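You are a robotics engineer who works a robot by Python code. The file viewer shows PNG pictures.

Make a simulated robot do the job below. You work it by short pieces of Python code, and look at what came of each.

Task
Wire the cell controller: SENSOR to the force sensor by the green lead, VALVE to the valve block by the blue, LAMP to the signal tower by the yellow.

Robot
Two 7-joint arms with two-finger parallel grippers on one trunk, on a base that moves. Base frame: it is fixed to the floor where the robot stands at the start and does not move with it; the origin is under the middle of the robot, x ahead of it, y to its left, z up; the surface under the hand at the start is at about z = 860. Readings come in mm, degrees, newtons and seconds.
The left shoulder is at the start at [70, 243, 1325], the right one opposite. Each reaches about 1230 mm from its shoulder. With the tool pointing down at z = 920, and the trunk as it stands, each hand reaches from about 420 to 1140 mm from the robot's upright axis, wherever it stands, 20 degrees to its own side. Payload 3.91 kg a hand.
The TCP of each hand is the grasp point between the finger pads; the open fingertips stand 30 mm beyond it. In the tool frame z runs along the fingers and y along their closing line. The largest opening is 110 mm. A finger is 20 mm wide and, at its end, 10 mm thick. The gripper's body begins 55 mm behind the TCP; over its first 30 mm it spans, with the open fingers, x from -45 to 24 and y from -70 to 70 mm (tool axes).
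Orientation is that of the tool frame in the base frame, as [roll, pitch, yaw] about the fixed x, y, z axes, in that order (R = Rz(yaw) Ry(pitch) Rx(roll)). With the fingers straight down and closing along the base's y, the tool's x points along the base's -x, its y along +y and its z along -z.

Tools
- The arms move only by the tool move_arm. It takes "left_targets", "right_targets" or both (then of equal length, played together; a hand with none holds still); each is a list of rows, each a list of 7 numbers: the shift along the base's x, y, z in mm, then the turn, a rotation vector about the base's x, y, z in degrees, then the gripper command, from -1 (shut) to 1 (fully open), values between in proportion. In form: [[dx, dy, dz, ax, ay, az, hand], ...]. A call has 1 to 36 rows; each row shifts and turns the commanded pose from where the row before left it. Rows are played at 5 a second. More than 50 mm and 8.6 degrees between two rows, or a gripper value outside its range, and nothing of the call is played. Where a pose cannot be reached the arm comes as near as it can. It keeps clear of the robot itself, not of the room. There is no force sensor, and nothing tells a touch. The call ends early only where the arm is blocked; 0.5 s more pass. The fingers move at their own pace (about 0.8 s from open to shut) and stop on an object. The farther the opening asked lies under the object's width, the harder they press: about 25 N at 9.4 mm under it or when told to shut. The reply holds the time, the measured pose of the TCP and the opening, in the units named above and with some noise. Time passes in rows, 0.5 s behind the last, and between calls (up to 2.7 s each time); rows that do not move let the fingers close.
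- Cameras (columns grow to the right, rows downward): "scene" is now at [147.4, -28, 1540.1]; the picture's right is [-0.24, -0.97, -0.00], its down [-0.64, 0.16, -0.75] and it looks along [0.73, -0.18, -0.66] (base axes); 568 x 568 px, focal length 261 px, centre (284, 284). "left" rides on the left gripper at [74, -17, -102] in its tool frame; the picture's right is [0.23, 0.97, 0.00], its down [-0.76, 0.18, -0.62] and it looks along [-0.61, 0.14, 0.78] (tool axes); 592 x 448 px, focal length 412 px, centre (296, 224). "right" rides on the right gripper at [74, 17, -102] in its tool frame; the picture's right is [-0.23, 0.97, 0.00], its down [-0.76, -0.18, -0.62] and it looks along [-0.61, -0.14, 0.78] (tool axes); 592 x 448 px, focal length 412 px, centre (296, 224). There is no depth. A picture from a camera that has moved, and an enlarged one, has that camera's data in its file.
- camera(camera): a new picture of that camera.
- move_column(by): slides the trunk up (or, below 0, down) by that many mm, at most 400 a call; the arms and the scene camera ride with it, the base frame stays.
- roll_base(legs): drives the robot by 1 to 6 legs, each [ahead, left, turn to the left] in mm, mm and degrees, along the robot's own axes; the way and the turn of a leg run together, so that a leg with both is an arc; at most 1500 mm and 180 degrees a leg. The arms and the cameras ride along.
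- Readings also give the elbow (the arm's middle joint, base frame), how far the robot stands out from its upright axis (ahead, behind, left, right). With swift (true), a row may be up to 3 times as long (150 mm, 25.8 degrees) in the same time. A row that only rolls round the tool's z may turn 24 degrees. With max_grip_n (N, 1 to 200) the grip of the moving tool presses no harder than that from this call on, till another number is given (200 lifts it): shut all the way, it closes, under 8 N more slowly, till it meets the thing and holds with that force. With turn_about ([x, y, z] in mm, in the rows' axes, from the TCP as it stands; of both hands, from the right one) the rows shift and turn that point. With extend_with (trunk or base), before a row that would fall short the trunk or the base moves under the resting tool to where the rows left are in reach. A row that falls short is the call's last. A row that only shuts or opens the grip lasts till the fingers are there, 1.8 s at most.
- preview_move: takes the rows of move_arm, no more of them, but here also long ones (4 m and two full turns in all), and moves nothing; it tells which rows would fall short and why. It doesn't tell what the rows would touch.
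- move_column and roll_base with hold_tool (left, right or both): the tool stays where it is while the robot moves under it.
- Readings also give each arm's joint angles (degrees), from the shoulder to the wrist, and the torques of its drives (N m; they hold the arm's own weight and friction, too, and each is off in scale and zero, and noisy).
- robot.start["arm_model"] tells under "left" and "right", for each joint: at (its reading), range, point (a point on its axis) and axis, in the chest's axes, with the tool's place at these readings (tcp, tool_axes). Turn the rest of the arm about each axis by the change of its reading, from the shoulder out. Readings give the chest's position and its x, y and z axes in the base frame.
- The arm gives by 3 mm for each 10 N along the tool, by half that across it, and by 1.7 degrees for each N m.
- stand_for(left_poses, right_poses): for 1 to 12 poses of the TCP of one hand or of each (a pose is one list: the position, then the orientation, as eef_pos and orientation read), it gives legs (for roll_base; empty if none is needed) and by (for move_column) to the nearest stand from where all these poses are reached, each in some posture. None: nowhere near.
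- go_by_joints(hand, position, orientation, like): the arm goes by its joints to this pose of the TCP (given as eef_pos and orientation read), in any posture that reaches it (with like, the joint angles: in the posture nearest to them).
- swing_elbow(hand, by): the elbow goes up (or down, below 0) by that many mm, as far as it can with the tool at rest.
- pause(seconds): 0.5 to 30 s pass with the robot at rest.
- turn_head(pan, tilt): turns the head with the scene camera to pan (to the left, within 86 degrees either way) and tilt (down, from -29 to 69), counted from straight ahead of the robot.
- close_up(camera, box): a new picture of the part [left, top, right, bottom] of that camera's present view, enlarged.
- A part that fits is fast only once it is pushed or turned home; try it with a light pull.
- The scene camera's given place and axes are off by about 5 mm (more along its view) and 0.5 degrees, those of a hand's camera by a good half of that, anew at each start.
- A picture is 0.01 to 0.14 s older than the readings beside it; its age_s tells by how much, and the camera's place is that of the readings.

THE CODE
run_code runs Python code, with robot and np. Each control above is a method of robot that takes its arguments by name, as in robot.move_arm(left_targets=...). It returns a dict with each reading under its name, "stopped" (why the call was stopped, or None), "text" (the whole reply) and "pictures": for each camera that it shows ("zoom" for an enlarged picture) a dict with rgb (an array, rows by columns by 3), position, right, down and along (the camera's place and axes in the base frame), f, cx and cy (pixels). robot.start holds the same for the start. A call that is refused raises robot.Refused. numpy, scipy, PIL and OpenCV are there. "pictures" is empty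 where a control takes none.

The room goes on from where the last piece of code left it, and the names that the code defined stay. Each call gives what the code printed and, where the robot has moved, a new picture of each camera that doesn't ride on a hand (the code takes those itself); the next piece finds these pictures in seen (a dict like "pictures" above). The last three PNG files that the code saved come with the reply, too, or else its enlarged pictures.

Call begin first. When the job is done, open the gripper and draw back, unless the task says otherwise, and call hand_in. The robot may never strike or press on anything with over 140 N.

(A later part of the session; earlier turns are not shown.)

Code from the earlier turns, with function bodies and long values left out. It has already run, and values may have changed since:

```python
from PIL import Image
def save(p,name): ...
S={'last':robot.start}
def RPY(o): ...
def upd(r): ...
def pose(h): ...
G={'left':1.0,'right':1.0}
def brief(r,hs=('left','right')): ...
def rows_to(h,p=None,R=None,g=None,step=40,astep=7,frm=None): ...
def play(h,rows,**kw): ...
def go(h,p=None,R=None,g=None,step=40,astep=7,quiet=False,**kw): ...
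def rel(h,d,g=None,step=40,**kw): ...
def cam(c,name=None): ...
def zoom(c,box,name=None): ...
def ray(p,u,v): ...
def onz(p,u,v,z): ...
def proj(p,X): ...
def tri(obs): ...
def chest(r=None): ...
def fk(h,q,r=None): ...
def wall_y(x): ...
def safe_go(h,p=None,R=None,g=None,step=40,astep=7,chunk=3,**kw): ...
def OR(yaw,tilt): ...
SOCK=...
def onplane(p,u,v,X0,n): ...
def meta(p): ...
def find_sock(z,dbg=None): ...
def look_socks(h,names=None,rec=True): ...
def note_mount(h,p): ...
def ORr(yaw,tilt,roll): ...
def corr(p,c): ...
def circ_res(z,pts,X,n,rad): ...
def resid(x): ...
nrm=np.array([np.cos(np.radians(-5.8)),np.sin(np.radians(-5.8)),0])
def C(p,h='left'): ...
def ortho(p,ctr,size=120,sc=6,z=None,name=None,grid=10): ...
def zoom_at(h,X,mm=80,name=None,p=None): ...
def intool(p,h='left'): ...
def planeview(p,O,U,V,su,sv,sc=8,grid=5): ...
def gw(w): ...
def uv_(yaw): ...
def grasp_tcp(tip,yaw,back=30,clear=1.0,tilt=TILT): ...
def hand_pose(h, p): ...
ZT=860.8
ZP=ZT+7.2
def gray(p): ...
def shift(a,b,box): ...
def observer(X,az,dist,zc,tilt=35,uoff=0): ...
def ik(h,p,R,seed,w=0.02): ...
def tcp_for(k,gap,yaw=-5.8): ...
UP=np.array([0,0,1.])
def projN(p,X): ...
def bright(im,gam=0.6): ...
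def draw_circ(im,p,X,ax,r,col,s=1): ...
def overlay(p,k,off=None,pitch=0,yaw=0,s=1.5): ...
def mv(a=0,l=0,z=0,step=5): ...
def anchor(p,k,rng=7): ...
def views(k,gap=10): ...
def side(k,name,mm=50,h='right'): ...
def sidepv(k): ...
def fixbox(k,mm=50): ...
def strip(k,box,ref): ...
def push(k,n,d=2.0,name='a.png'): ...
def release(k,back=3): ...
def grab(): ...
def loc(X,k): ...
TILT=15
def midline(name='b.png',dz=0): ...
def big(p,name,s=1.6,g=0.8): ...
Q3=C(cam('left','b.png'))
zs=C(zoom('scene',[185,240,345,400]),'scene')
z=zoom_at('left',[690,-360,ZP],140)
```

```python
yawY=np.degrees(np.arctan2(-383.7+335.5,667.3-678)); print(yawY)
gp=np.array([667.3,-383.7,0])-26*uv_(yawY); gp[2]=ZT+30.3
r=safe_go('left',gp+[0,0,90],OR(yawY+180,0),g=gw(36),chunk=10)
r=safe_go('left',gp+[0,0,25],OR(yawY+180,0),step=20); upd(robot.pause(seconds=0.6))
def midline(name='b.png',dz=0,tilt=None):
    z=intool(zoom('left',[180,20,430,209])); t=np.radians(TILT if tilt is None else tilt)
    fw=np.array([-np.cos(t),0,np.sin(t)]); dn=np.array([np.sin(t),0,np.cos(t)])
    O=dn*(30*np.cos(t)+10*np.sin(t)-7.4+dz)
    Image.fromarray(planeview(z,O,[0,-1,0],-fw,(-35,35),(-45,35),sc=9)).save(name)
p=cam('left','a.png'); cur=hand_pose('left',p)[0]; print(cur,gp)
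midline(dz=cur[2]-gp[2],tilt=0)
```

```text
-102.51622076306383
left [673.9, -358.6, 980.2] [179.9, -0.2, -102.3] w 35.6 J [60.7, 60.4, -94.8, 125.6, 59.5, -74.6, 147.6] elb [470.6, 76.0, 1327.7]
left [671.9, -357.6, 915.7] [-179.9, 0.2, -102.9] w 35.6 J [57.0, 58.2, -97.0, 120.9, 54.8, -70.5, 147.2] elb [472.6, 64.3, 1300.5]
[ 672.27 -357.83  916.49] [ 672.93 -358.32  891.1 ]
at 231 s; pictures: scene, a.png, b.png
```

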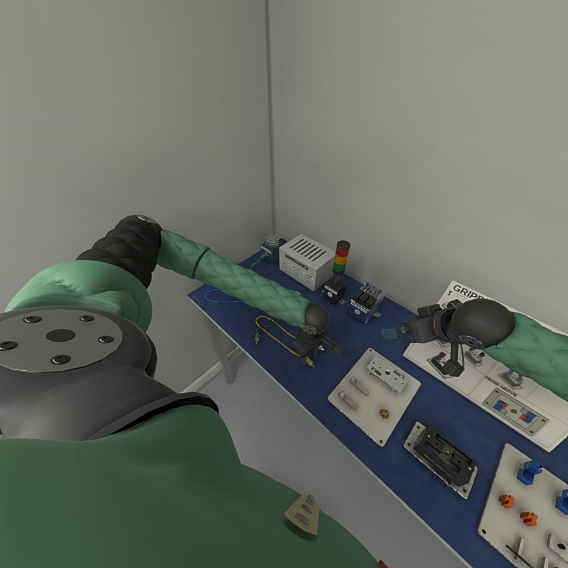

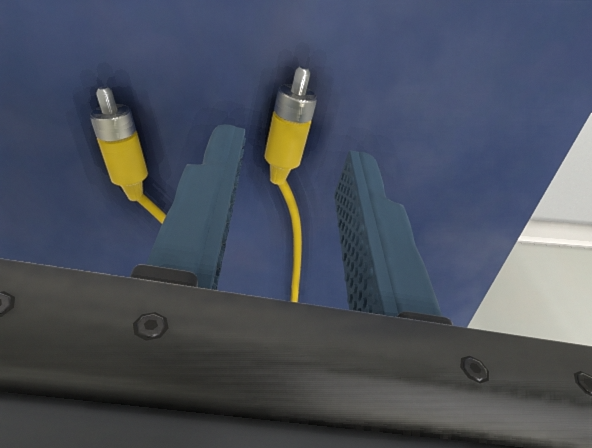

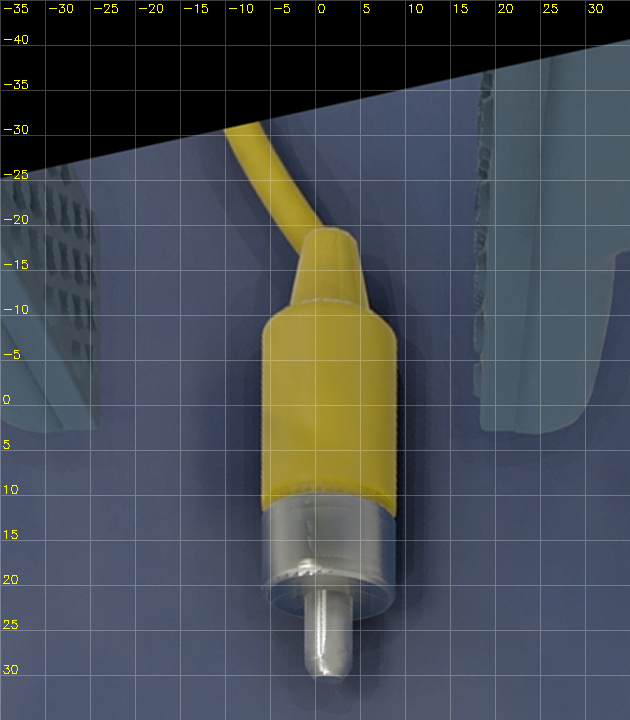

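```python
ty=pose('left')[1].apply([0,1,0])
rel('left',-1.2*ty+[0,0,-15],step=10); rel('left',[0,0,-10],step=5)
grab()
ok=S['last']['left_width']>12
if ok:
    r=safe_go('left',[665,-290,990],OR(55,0),step=20,chunk=10)
    r=safe_go('left',[655,-130,1090],OR(0,0),step=20,chunk=10)
    big(zoom('scene',[185,220,345,380]),'b.png',1.5)
    r=safe_go('left',[650,40,1020],OR(-40,0),step=20,chunk=10)
    big(zoom('scene',[185,220,345,380]),'c.png',1.5)
```

```text
left [674.2, -358.3, 902.0] [-179.8, 0.1, -102.9] w 35.6 J [56.1, 57.5, -97.1, 119.5, 54.1, -69.6, 147.0] elb [476.7, 59.1, 1292.5]
left [673.1, -359.0, 892.3] [-179.9, 0.2, -102.9] w 35.6 J [56.1, 57.0, -98.2, 118.5, 53.5, -68.5, 147.2] elb [477.7, 59.9, 1287.7]
left [672.1, -358.1, 893.1] [179.9, -0.1, -102.9] w 13.7 J [56.0, 57.1, -98.1, 118.5, 53.9, -68.4, 146.9] elb [474.6, 55.8, 1290.7]
left [671.6, -358.2, 915.9] [179.9, -0.1, -102.9] w 13.7 J [57.0, 58.1, -97.0, 120.5, 55.2, -70.2, 146.8] elb [473.3, 63.2, 1300.1]
left [665.7, -291.1, 992.3] [-179.9, 0.1, -124.9] w 13.7 J [63.6, 67.9, -97.5, 126.4, 61.3, -70.8, 119.2] elb [419.2, 115.4, 1366.8]
left [657.0, -129.3, 1089.3] [-179.9, 0.0, -179.8] w 13.7 J [71.4, 86.5, -95.2, 126.7, 74.1, -71.6, 43.1] elb [276.5, 160.1, 1444.8]
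left [647.6, 39.8, 1019.7] [179.9, 0.2, 140.0] w 13.7 J [64.7, 92.3, -95.7, 111.6, 78.1, -60.4, -17.5] elb [222.8, 167.1, 1464.3]
at 243 s; pictures: scene, a.png, b.png, c.png
```

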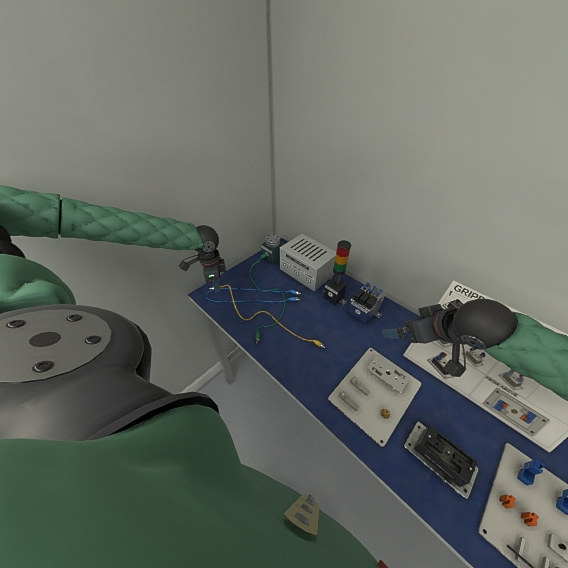

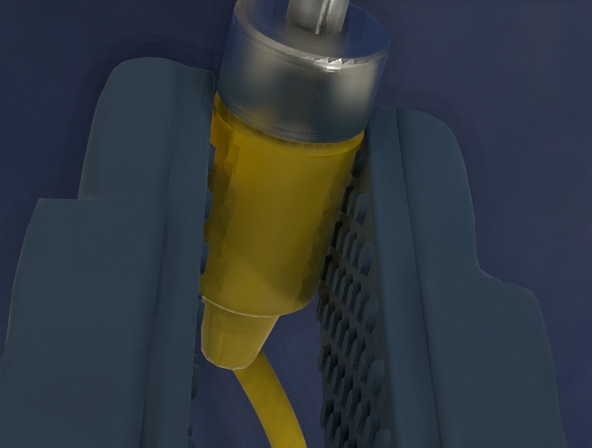

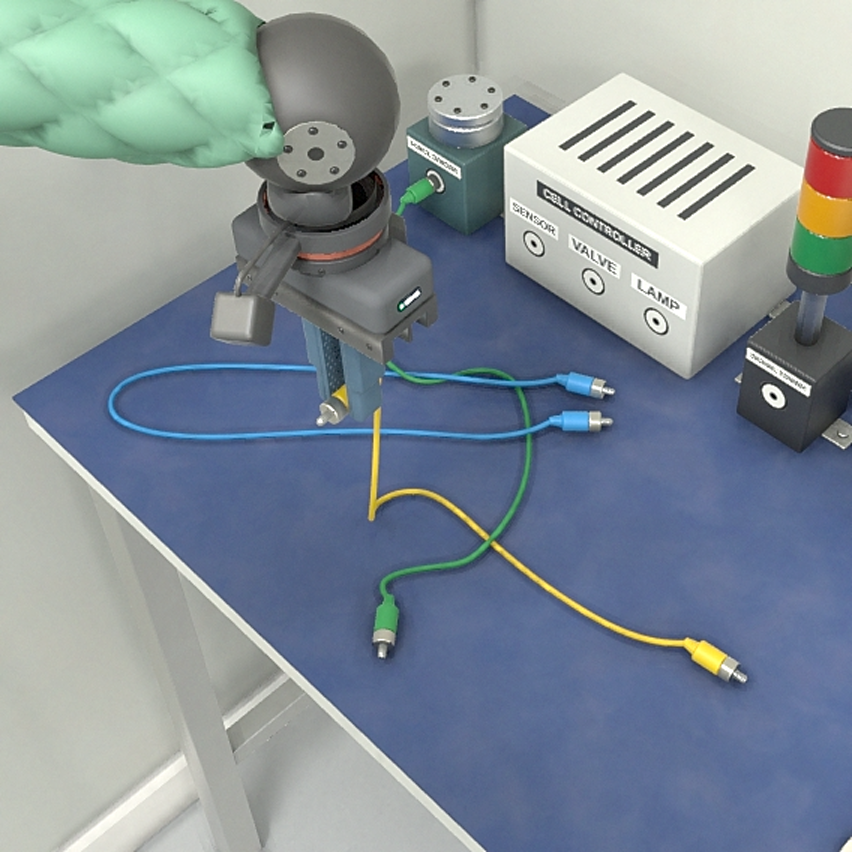

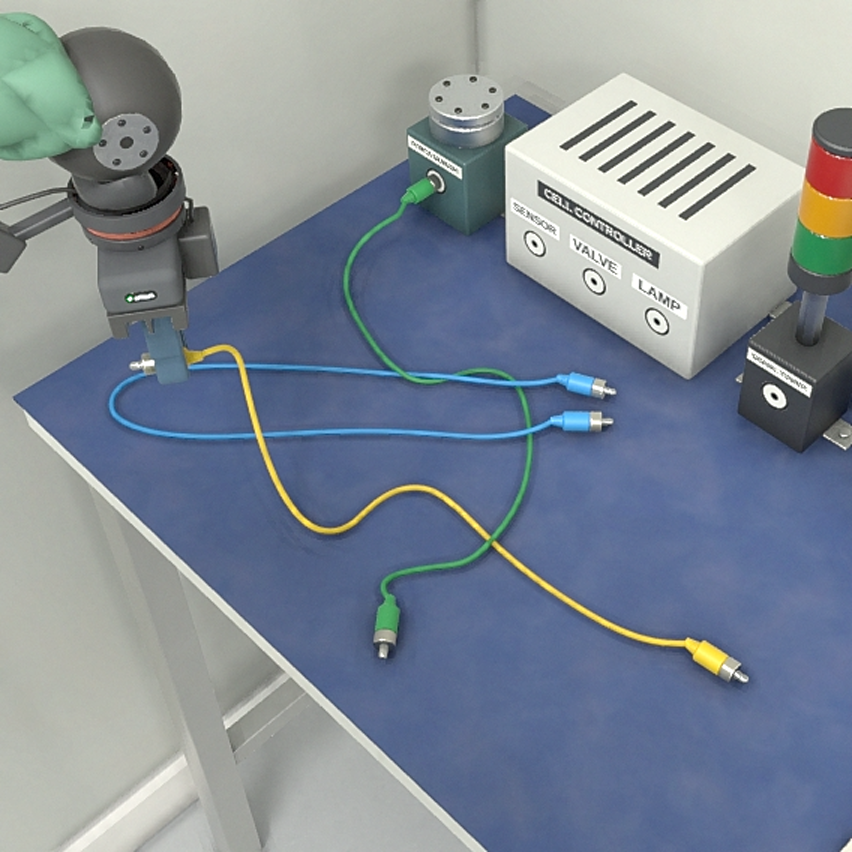

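```python
r=safe_go('left',[638,55,940],OR(-40,0),step=15,chunk=10)
big(zoom('scene',[185,250,315,380]),'a.png',1.3)
r=safe_go('left',[640,48,900],OR(-40,0),step=15,chunk=10)
big(zoom('scene',[185,250,315,380]),'b.png',1.3)
cam('left','c.png');
```

```text
left [639.5, 56.7, 940.7] [179.9, -0.3, 139.9] w 13.7 J [59.3, 88.4, -98.3, 105.8, 76.1, -53.0, -17.8] elb [252.0, 163.3, 1444.7]
left [639.6, 46.4, 900.7] [-179.8, 0.3, 140.0] w 13.7 J [59.7, 85.3, -102.6, 103.2, 74.9, -48.7, -16.2] elb [275.3, 159.6, 1430.1]
at 246 s; pictures: scene, a.png, b.png, c.png
```

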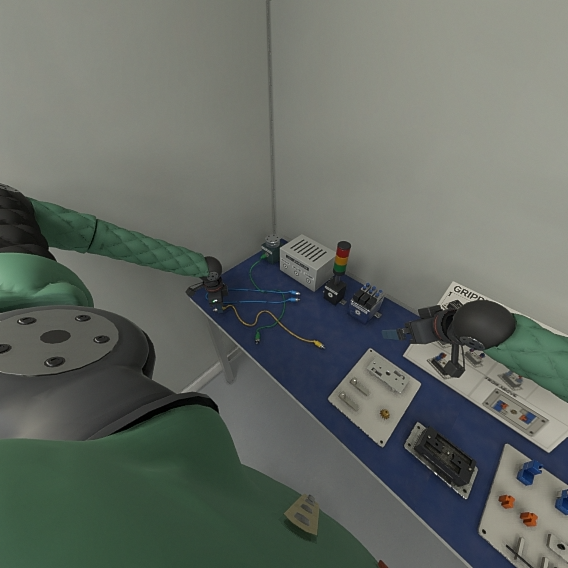

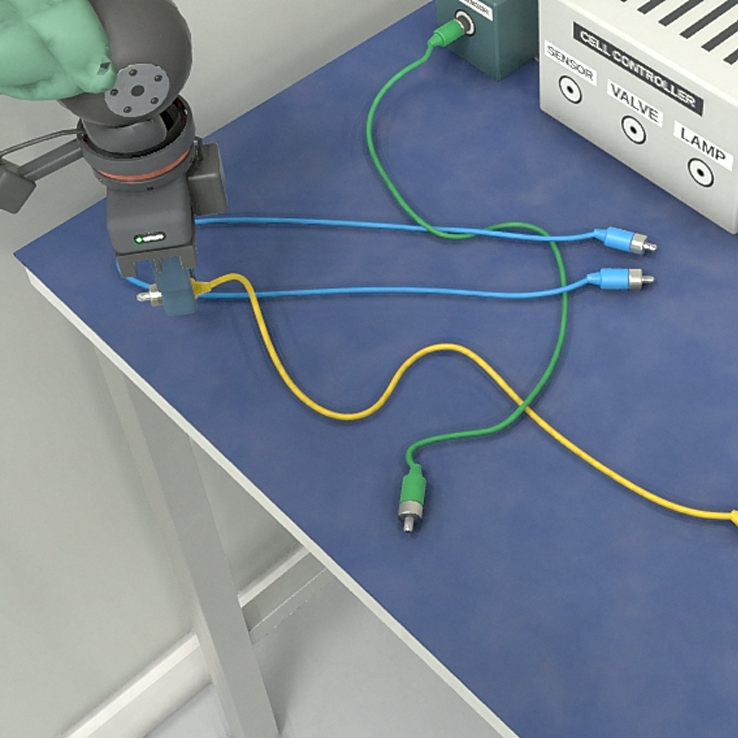

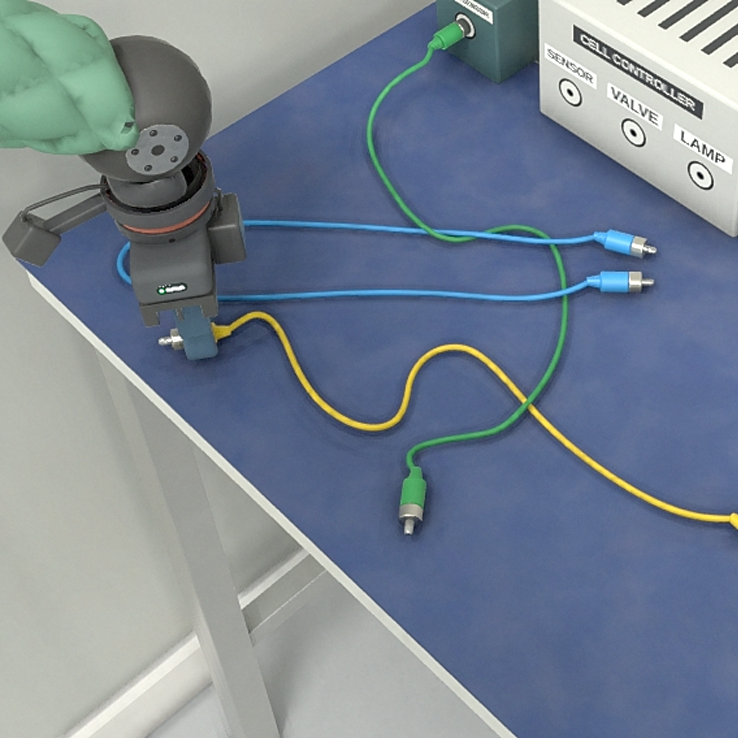

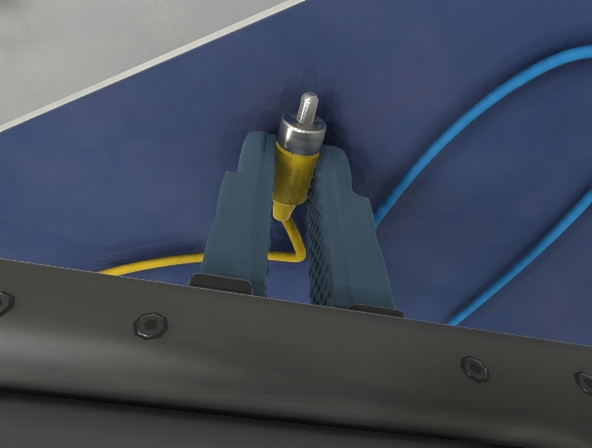

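```python
r=safe_go('left',[642,52,898],OR(-78,0),step=15,astep=5,chunk=10)
rel('left',[0,0,892.3-pose('left')[0][2]],step=2)
play('left',[[0,0,0,0,0,0,gw(17)],[0,0,0,0,0,0,gw(22)],[0,0,0,0,0,0,gw(28)]]); robot.pause(seconds=1)
rel('left',[0,0,90],step=15)
r=safe_go('left',[620,-150,1000],OR(0,-25),g=gw(80),chunk=10); upd(robot.pause(seconds=0.6))
z=zoom_at('left',[640,-150,ZP],120)
ortho(z,[640,-150],size=120,sc=6,name='b.png')
big(zoom('scene',[185,250,315,380]),'a.png',1.3)
```

```text
left [642.0, 53.4, 898.0] [-180.0, 0.1, 102.0] w 13.7 J [58.6, 85.0, -101.5, 102.2, 75.3, -48.8, -55.0] elb [278.5, 160.3, 1428.7]
left [642.1, 52.0, 891.6] [-180.0, 0.1, 102.0] w 13.7 J [58.7, 84.2, -102.6, 101.3, 75.1, -47.8, -54.7] elb [283.5, 159.2, 1429.9]
left [641.9, 51.9, 983.2] [179.9, 0.0, 102.0] w 28.5 J [61.5, 90.7, -96.6, 108.6, 77.3, -56.4, -56.2] elb [234.7, 164.4, 1459.7]
left [621.8, -150.9, 999.2] [-179.7, -25.3, 179.9] w 80.2 J [63.7, 76.5, -96.1, 116.9, 86.3, -83.4, 40.5] elb [355.9, 143.5, 1395.6]
at 259 s; pictures: scene, b.png, a.png
```

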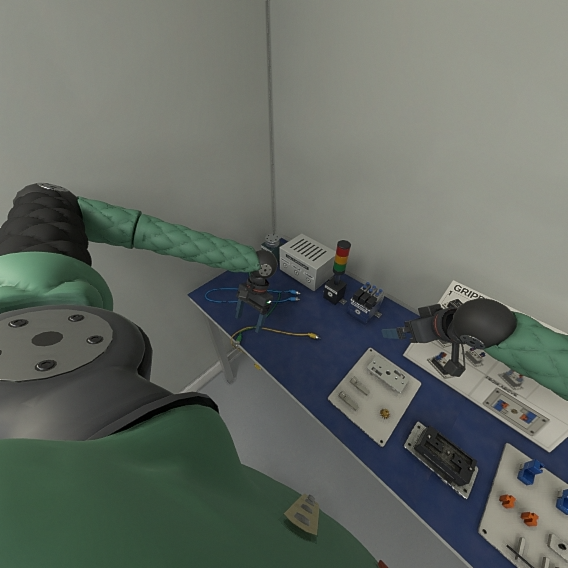

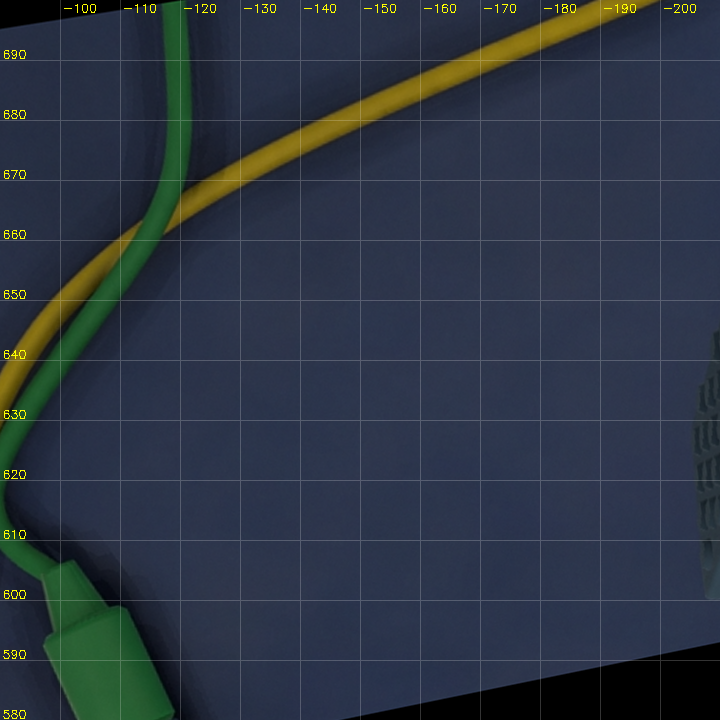

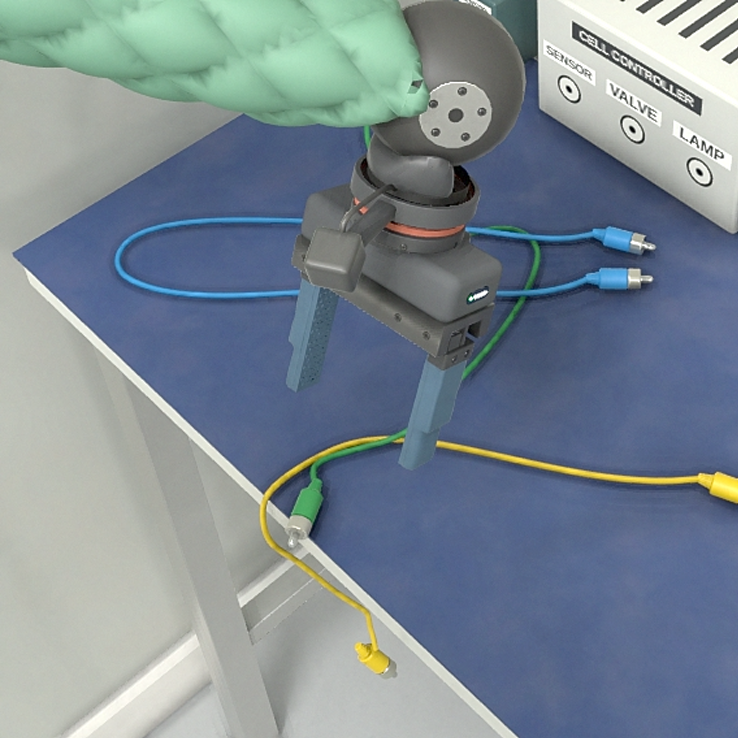

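```python
big(zoom('scene',[185,260,335,410]),'a.png',1.5)
pl=C(cam('left','b.png'))
ortho(pl,[650,-200],size=300,sc=3,name='c.png',grid=20);
```

```text
at 262 s; pictures: a.png, b.png, c.png
```

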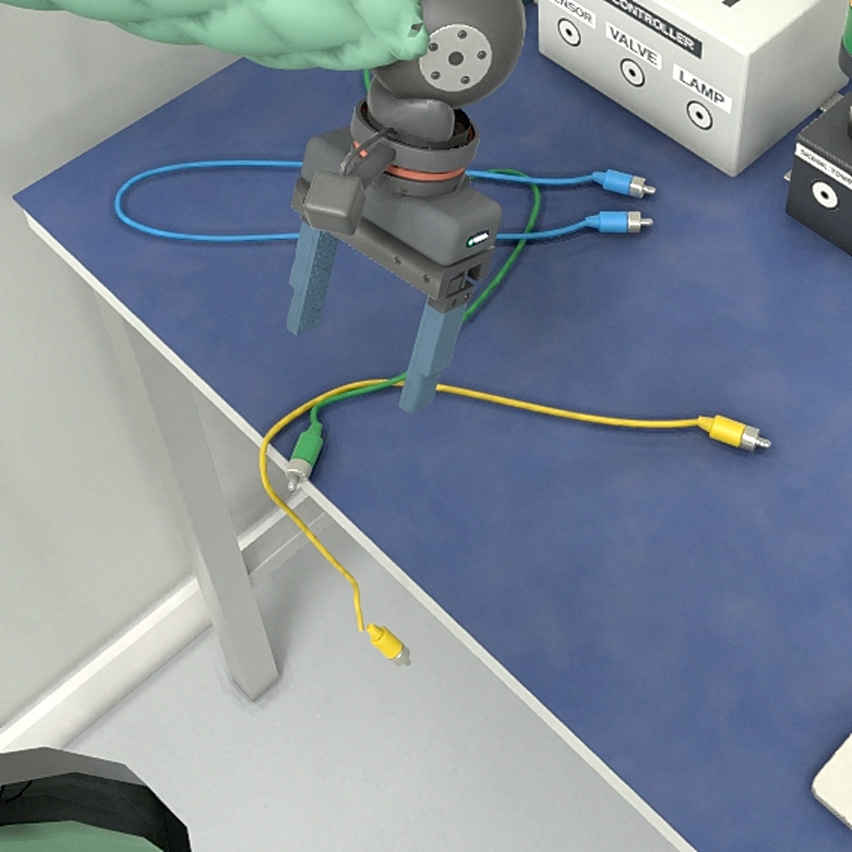

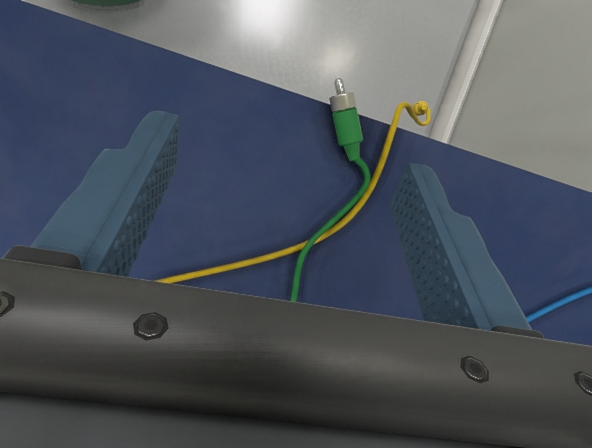

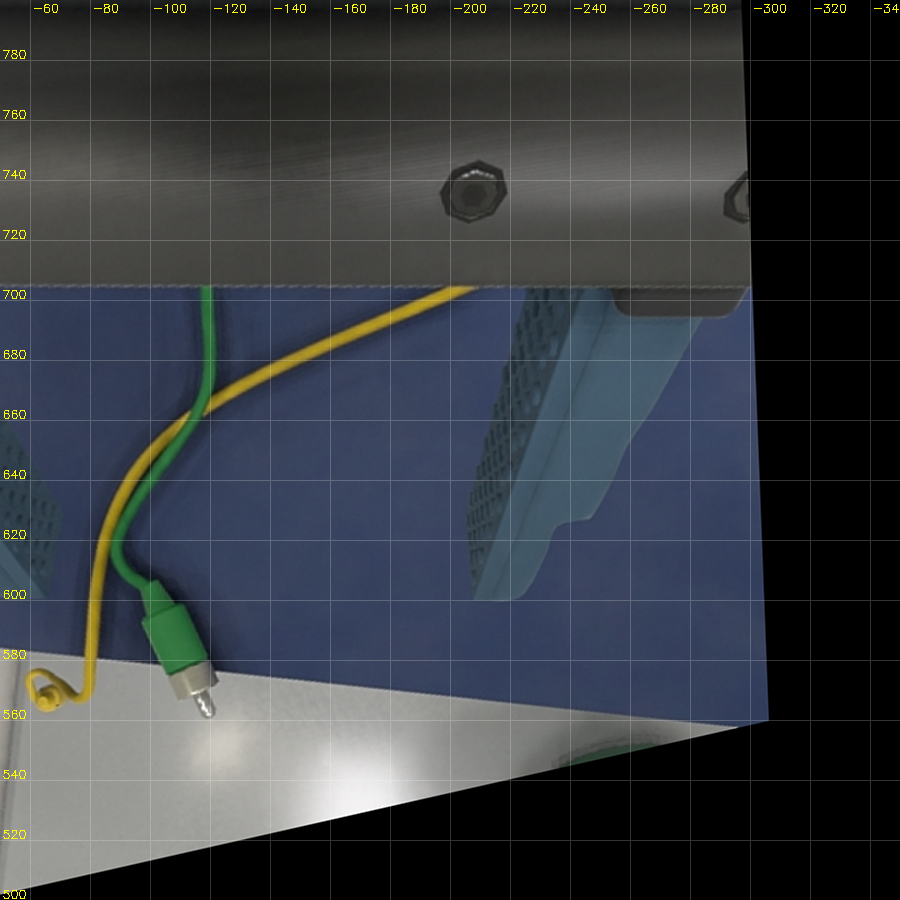

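```python
sc=C(cam('scene'),'scene')
tail=onz(sc,308.2,334.5,ZP)+[5,0,0]; tip=onz(sc,320.7,338.0,ZP)+[5,0,0]; yawY=np.degrees(np.arctan2(*(tip-tail)[1::-1])); print(tail,tip,yawY)
gp=tip-27*uv_(yawY); gp[2]=ZT+31
r=safe_go('left',[640,-90,1010],OR(-80,0),g=gw(23),chunk=12)
r=safe_go('right',gp+[0,-30,150],OR(yawY+180,0),g=gw(50),chunk=12)
r=safe_go('right',gp+[0,0,30],OR(yawY+180,0),step=25,chunk=12); upd(robot.pause(seconds=0.5))
def midline(name='b.png',dz=0,tilt=None,h='left'):
    z=intool(zoom(h,[170,20,420,209]),h); t=np.radians(TILT if tilt is None else tilt)
    fw=np.array([-np.cos(t),0,np.sin(t)]); dn=np.array([np.sin(t),0,np.cos(t)])
    O=dn*(30*np.cos(t)+10*np.sin(t)-7.4+dz)
    Image.fromarray(planeview(z,O,[0,-1,0],-fw,(-35,35),(-45,35),sc=9)).save(name)
p=cam('right','a.png'); cur=hand_pose('right',p)[0]; print(cur,gp)
midline(dz=cur[2]-gp[2],tilt=0,h='right')
big(zoom('scene',[185,260,335,410]),'c.png',1.5)
```

```text
[ 755.41 -297.78  868.  ] [ 770.92 -342.19  868.  ] -70.75167579763058
left [637.2, -89.9, 1009.3] [179.4, 0.4, 100.3] w 23.2 J [64.3, 87.1, -97.2, 122.0, 69.4, -62.6, -39.7] elb [266.5, 159.6, 1440.2]
right [761.7, -345.0, 1041.5] [179.6, 0.1, -70.9] w 50.4 J [75.8, 2.2, -100.3, 91.7, 75.2, -79.5, -17.0] elb [734.5, -844.3, 1336.9]
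right [762.3, -318.8, 921.9] [179.9, 0.4, -71.0] w 50.4 J [68.9, -2.5, -105.2, 80.8, 70.3, -72.7, -19.9] elb [710.5, -802.3, 1273.7]
[ 763.06 -318.66  922.16] [ 762.02 -316.7   891.8 ]
at 273 s; pictures: scene, a.png, b.png, c.png
```

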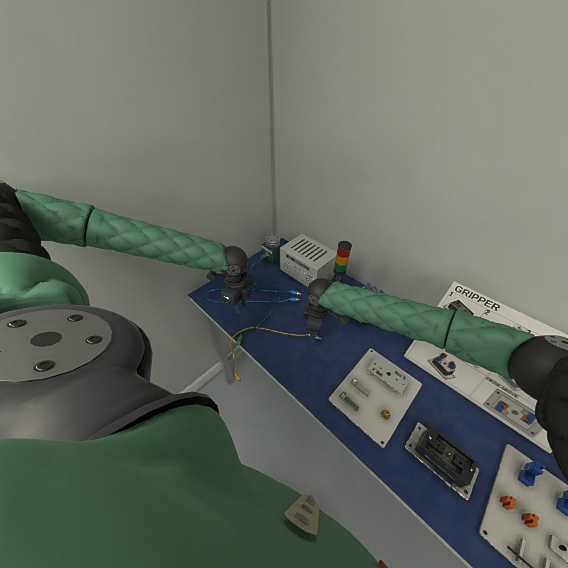

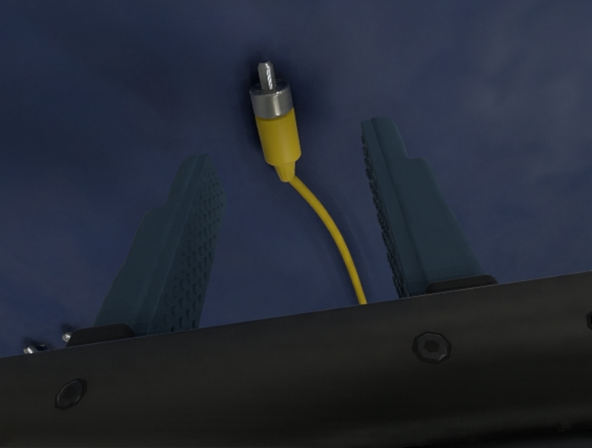

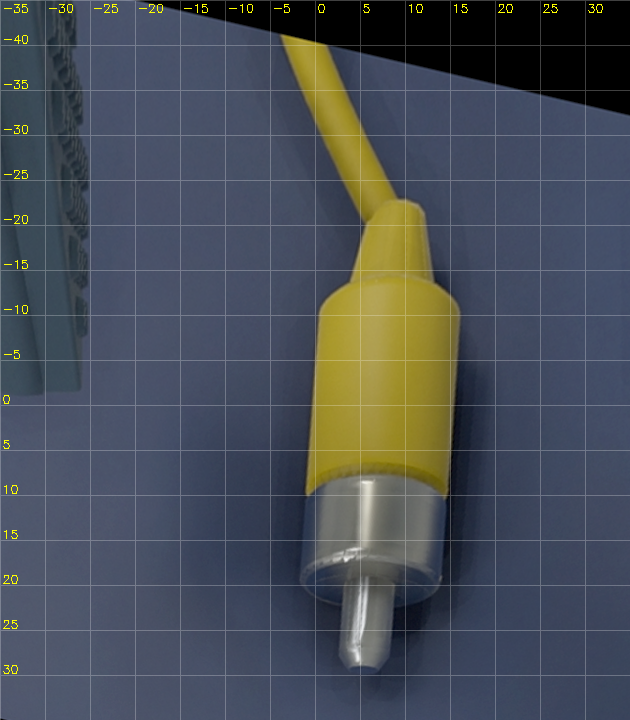

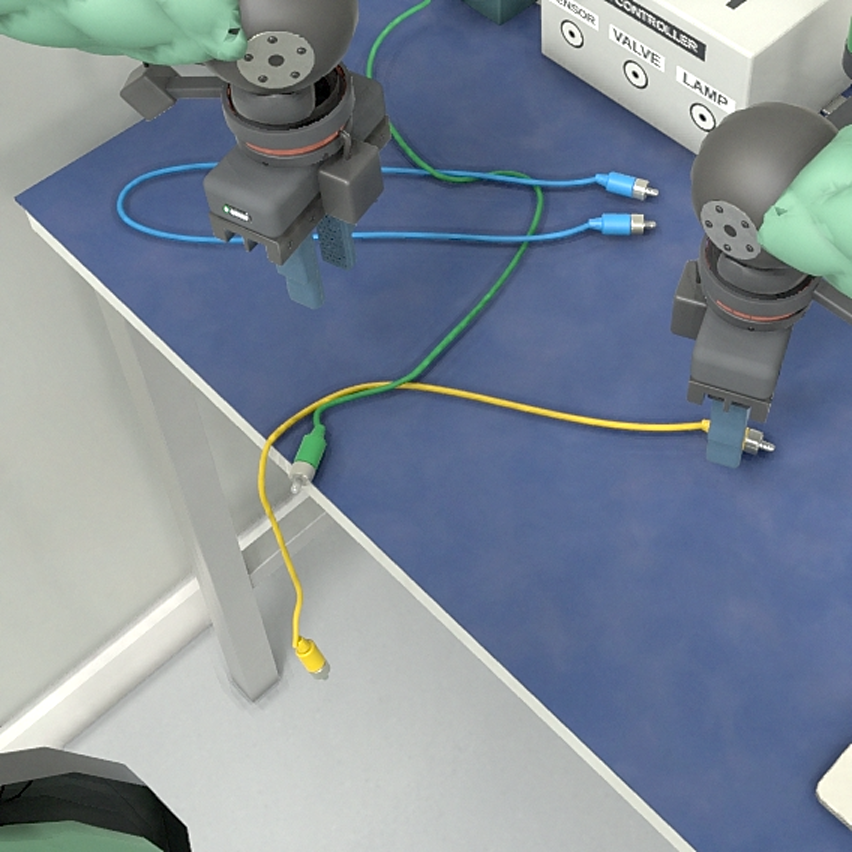

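```python
p_,R_=pose('right'); ty=R_.apply([0,1,0])
play('right',[list(-7.2*ty+[0,0,-8])+[0,0,-4.3,G['right']]])
rel('right',[0,0,-22],step=6)
r=play('right',[[0,0,0,0,0,0,gw(w)] for w in (35,22,16,10,0,0)]); brief(r,('right',))
zoom('right',[207,115,377,243],'a.png')
T=grasp_tcp([561+1.7,-119.5-2.2],-156,back=30,tilt=TILT,clear=0); print(T)
r=safe_go('left',T+[0,0,80],OR(-156,TILT),chunk=8)
r=safe_go('left',T+[0,0,22],OR(-156,TILT),step=20); upd(robot.pause(seconds=0.5))
p=cam('left','c.png'); cur=hand_pose('left',p)[0]; print(cur)
midline(dz=cur[2]-T[2])
```

```text
right [770.1, -316.0, 891.5] [-179.6, 0.4, -75.1] w 50.4 J [66.6, -3.4, -105.5, 77.2, 68.6, -71.4, -17.6] elb [698.5, -790.6, 1255.6]
right [768.2, -314.4, 891.9] [-179.6, 0.4, -75.2] w 14.0 J [66.5, -3.5, -105.5, 77.1, 68.5, -71.4, -17.6] elb [700.8, -792.5, 1252.4]
[ 596.07 -106.84  892.37]
left [595.6, -107.8, 972.9] [-179.9, 15.1, 23.9] w 23.2 J [59.8, 84.0, -96.8, 118.8, 81.5, -67.1, -121.3] elb [288.6, 159.5, 1426.9]
left [597.5, -107.7, 913.9] [-179.7, 14.8, 24.2] w 23.2 J [58.2, 80.2, -100.8, 114.1, 79.0, -61.8, -120.9] elb [314.7, 151.5, 1402.2]
[ 597.46 -106.79  913.98]
at 287 s; pictures: scene, a.png, c.png, b.png
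```

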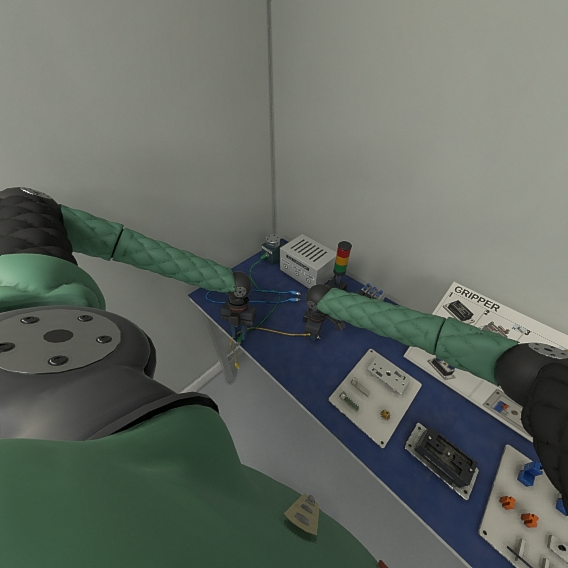

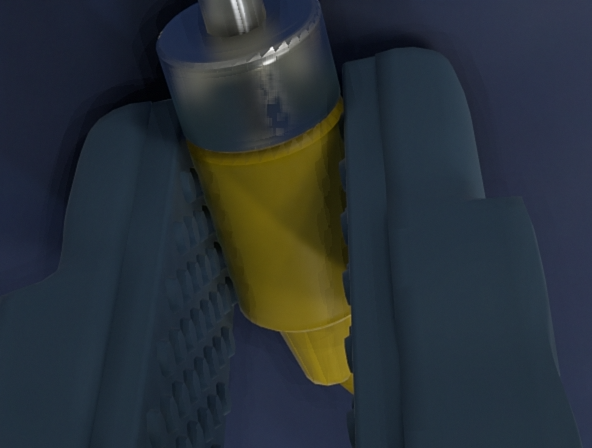

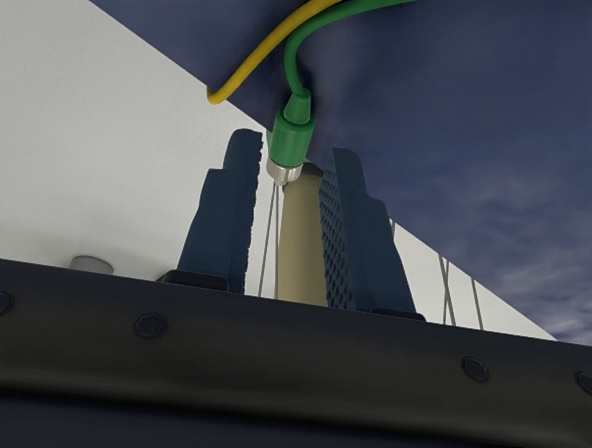

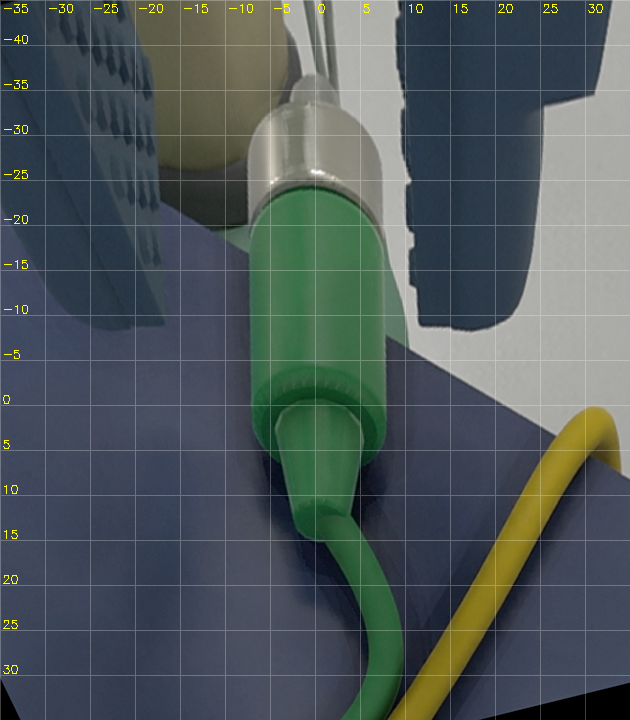

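```python
def descend(cur,fwd=0,right=0,dyaw=0,zt=891.3):
    p_,R_=pose('left'); ty=R_.apply([0,1,0]); ty[2]=0; f=np.cross(ty,UP)
    play('left',[list(fwd*f-right*ty+[0,0,-4])+[0,0,dyaw,G['left']]])
    dz=zt-cur[2]+4
    rel('left',[0,0,dz+4],step=8); rel('left',[0,0,-4],step=1.5); upd(robot.pause(seconds=0.5))
    p=cam('left'); print('at',hand_pose('left',p)[0])
def grab(lift=12):
    r=play('left',[[0,0,0,0,0,0,gw(19)],[0,0,0,0,0,0,gw(16)],[0,0,0,0,0,0,gw(12)],[0,0,0,0,0,0,-1],[0,0,0,0,0,0,-1]]); brief(r,('left',))
    z1=zoom('left',[215,115,385,243])
    rel('left',[0,0,lift],step=4); upd(robot.pause(seconds=2))
    z2=zoom('left',[215,115,385,243]); print('w',S['last']['left_width'])
    Image.fromarray(np.hstack([bright(z1['rgb'],.8),bright(z2['rgb'],.8)])).save('a.png'); return S['last']['left_width']>12.5
descend(cur,fwd=1.5,right=-0.5)
ok=grab()
big(zoom('scene',[185,260,335,410]),'b.png',1.5)
```

```text
left [594.8, -108.6, 894.6] [-179.7, 14.8, 24.2] w 23.2 J [56.9, 79.1, -101.2, 112.7, 78.3, -60.3, -120.9] elb [321.5, 149.6, 1395.9]
left [595.5, -107.8, 891.5] [-179.8, 14.8, 24.2] w 23.2 J [56.7, 78.8, -101.2, 112.4, 78.2, -60.0, -120.8] elb [326.4, 149.0, 1392.4]
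at [ 595.95 -107.56  891.5 ]
left [595.1, -107.8, 891.4] [179.9, 14.4, 24.1] w 13.3 J [56.6, 78.9, -101.1, 112.5, 78.0, -59.7, -120.9] elb [327.6, 145.1, 1397.1]
left [595.7, -108.6, 902.0] [-180.0, 14.4, 24.1] w 13.3 J [57.0, 79.7, -100.6, 113.5, 78.3, -60.7, -120.8] elb [320.1, 147.9, 1399.9]
w 13.3
at 295 s; pictures: scene, a.png, b.png
```

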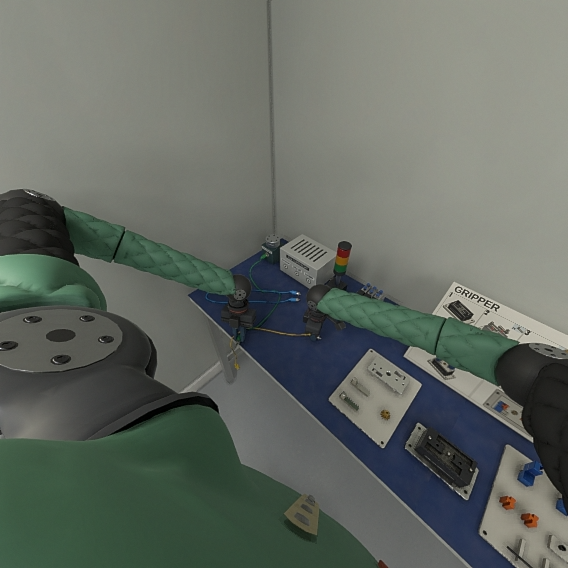

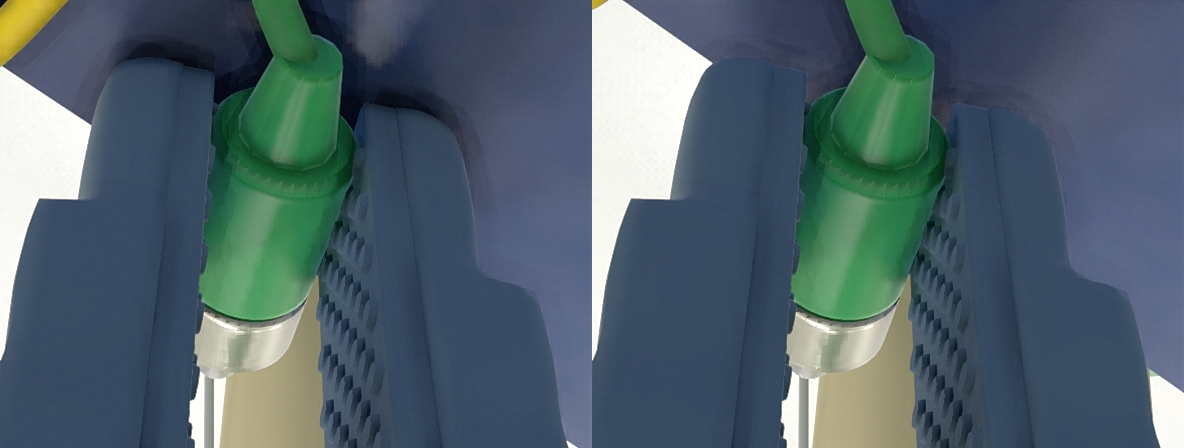

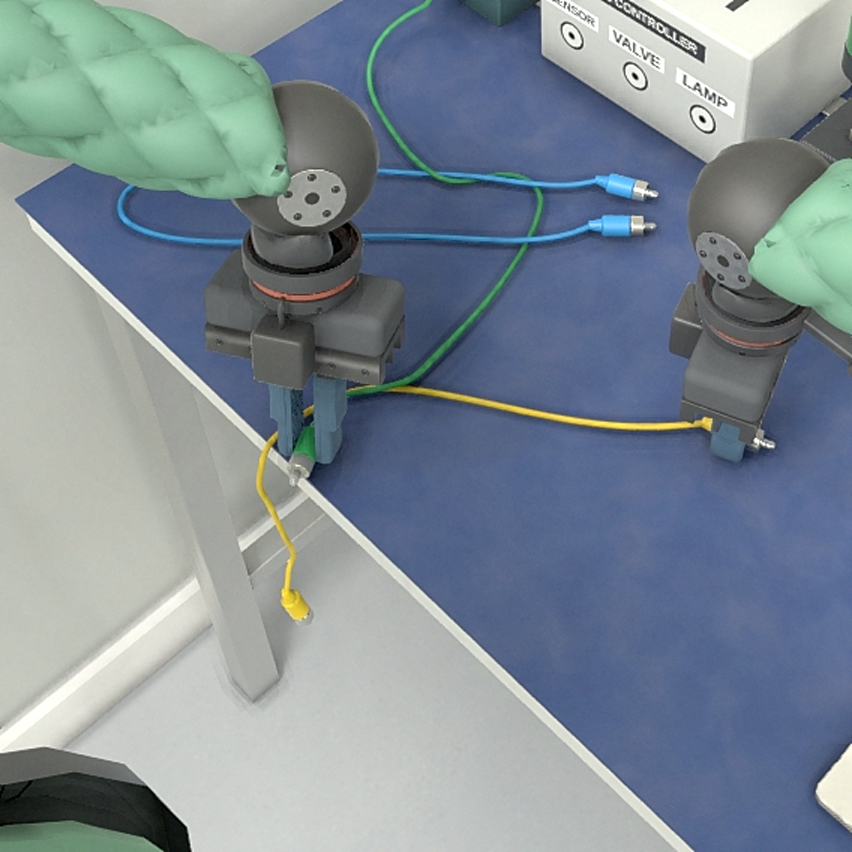

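```python
r=safe_go('left',[630,-85,1000],OR(-135,TILT),step=20,chunk=10)
r=safe_go('left',[720,0,1030],OR(-70,TILT),step=20,chunk=10)
big(zoom('scene',[185,230,365,410]),'a.png',1.5)
r=safe_go('left',[860,-5,970],OR(-5.8,TILT),step=20,chunk=10)
big(zoom('scene',[185,230,365,410]),'b.png',1.5)
zoom('left',[215,115,385,243],'c.png');
```

```text
left [630.2, -85.1, 1000.6] [-179.7, 15.6, 45.0] w 13.3 J [61.0, 85.4, -93.7, 115.4, 88.7, -65.8, -107.6] elb [280.8, 158.9, 1435.9]
left [720.8, -0.6, 1029.1] [-180.0, 14.9, 110.3] w 13.3 J [60.2, 87.5, -88.0, 106.1, 93.5, -54.3, -55.7] elb [267.4, 165.9, 1448.5]
left [859.5, -2.8, 970.0] [-180.0, 14.6, 174.5] w 13.3 J [59.0, 73.6, -86.5, 93.9, 72.8, -50.1, 20.2] elb [373.7, 131.3, 1387.1]
at 302 s; pictures: scene, a.png, b.png, c.png
```

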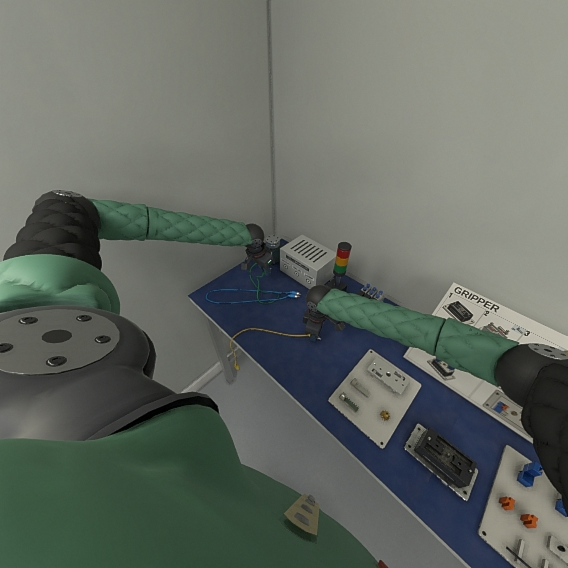

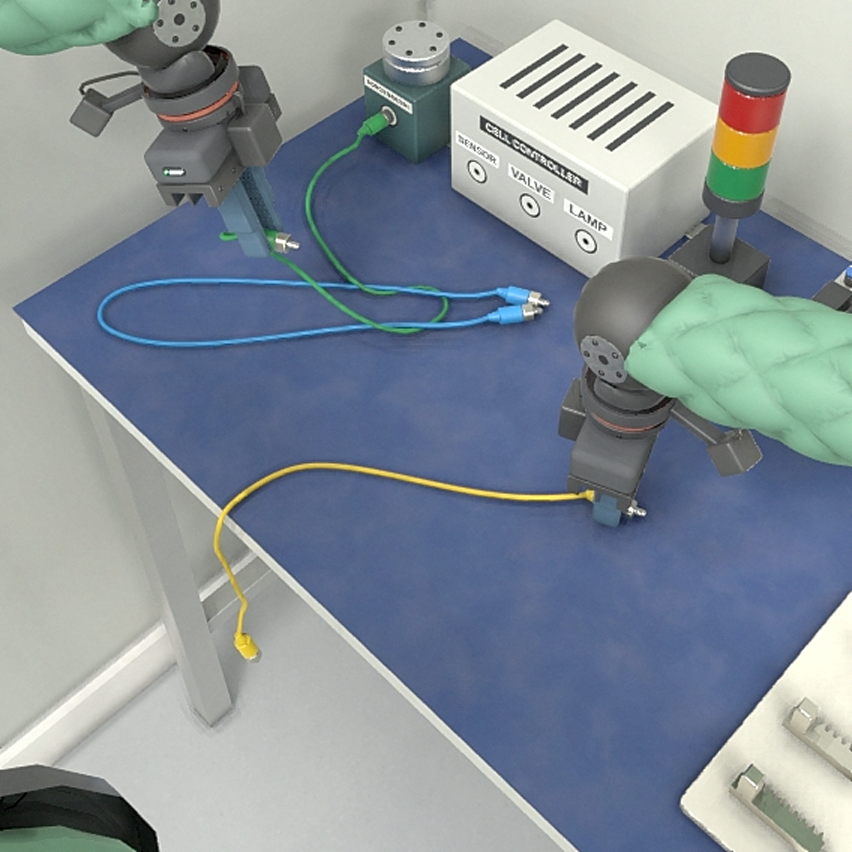

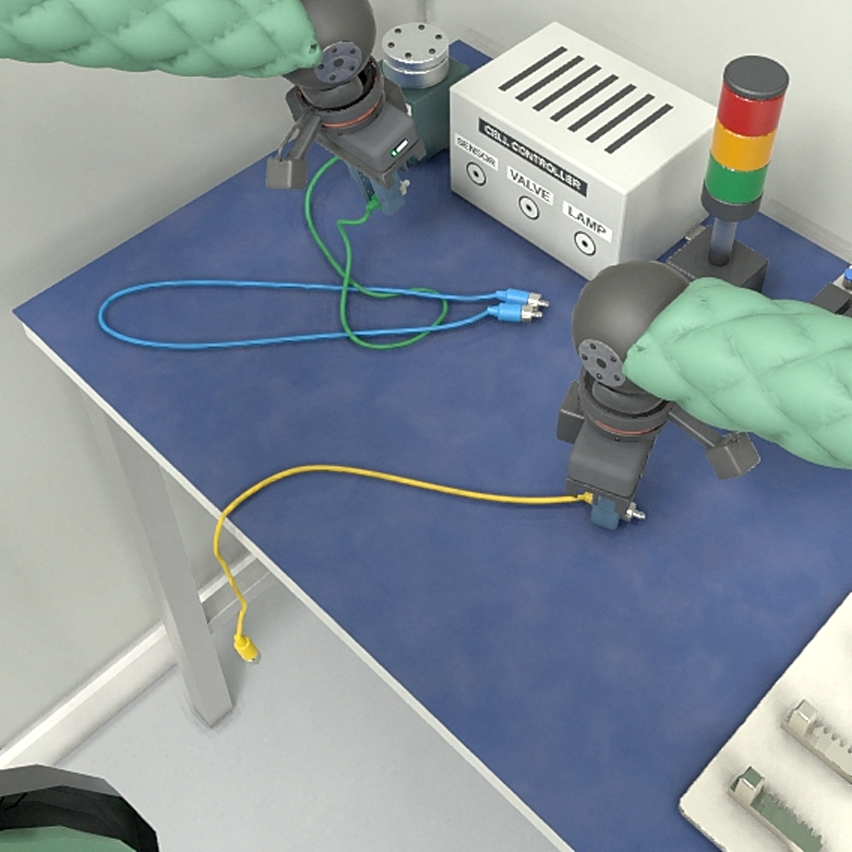

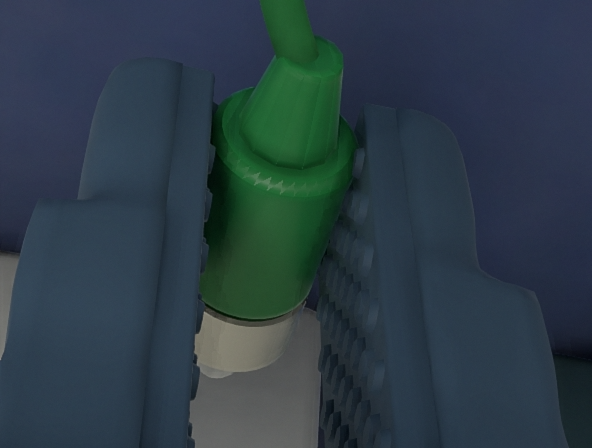

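```python
p_,R_=pose('right')
print(robot.preview_move(right_targets=rows_to('right',[730,-330,1490],R_,step=100))['text'])
r=safe_go('right',[770,-320,1100],R_,step=20,chunk=12)
big(zoom('scene',[150,190,400,440]),'a.png',1.3)
r=safe_go('right',[750,-320,1260],R_,step=15,chunk=12)
big(zoom('scene',[150,190,400,440]),'b.png',1.3)
```

```text
every row is in reach
right [769.0, -320.6, 1099.7] [-179.6, 0.4, -75.2] w 13.9 J [78.0, 0.2, -96.8, 91.0, 77.0, -82.7, -12.6] elb [738.1, -825.6, 1362.6]
right [751.0, -320.2, 1259.4] [-179.6, 0.4, -75.2] w 13.9 J [86.4, 0.7, -88.7, 96.6, 85.7, -91.0, -9.0] elb [751.1, -830.7, 1445.5]
at 309 s; pictures: scene, a.png, b.png
```

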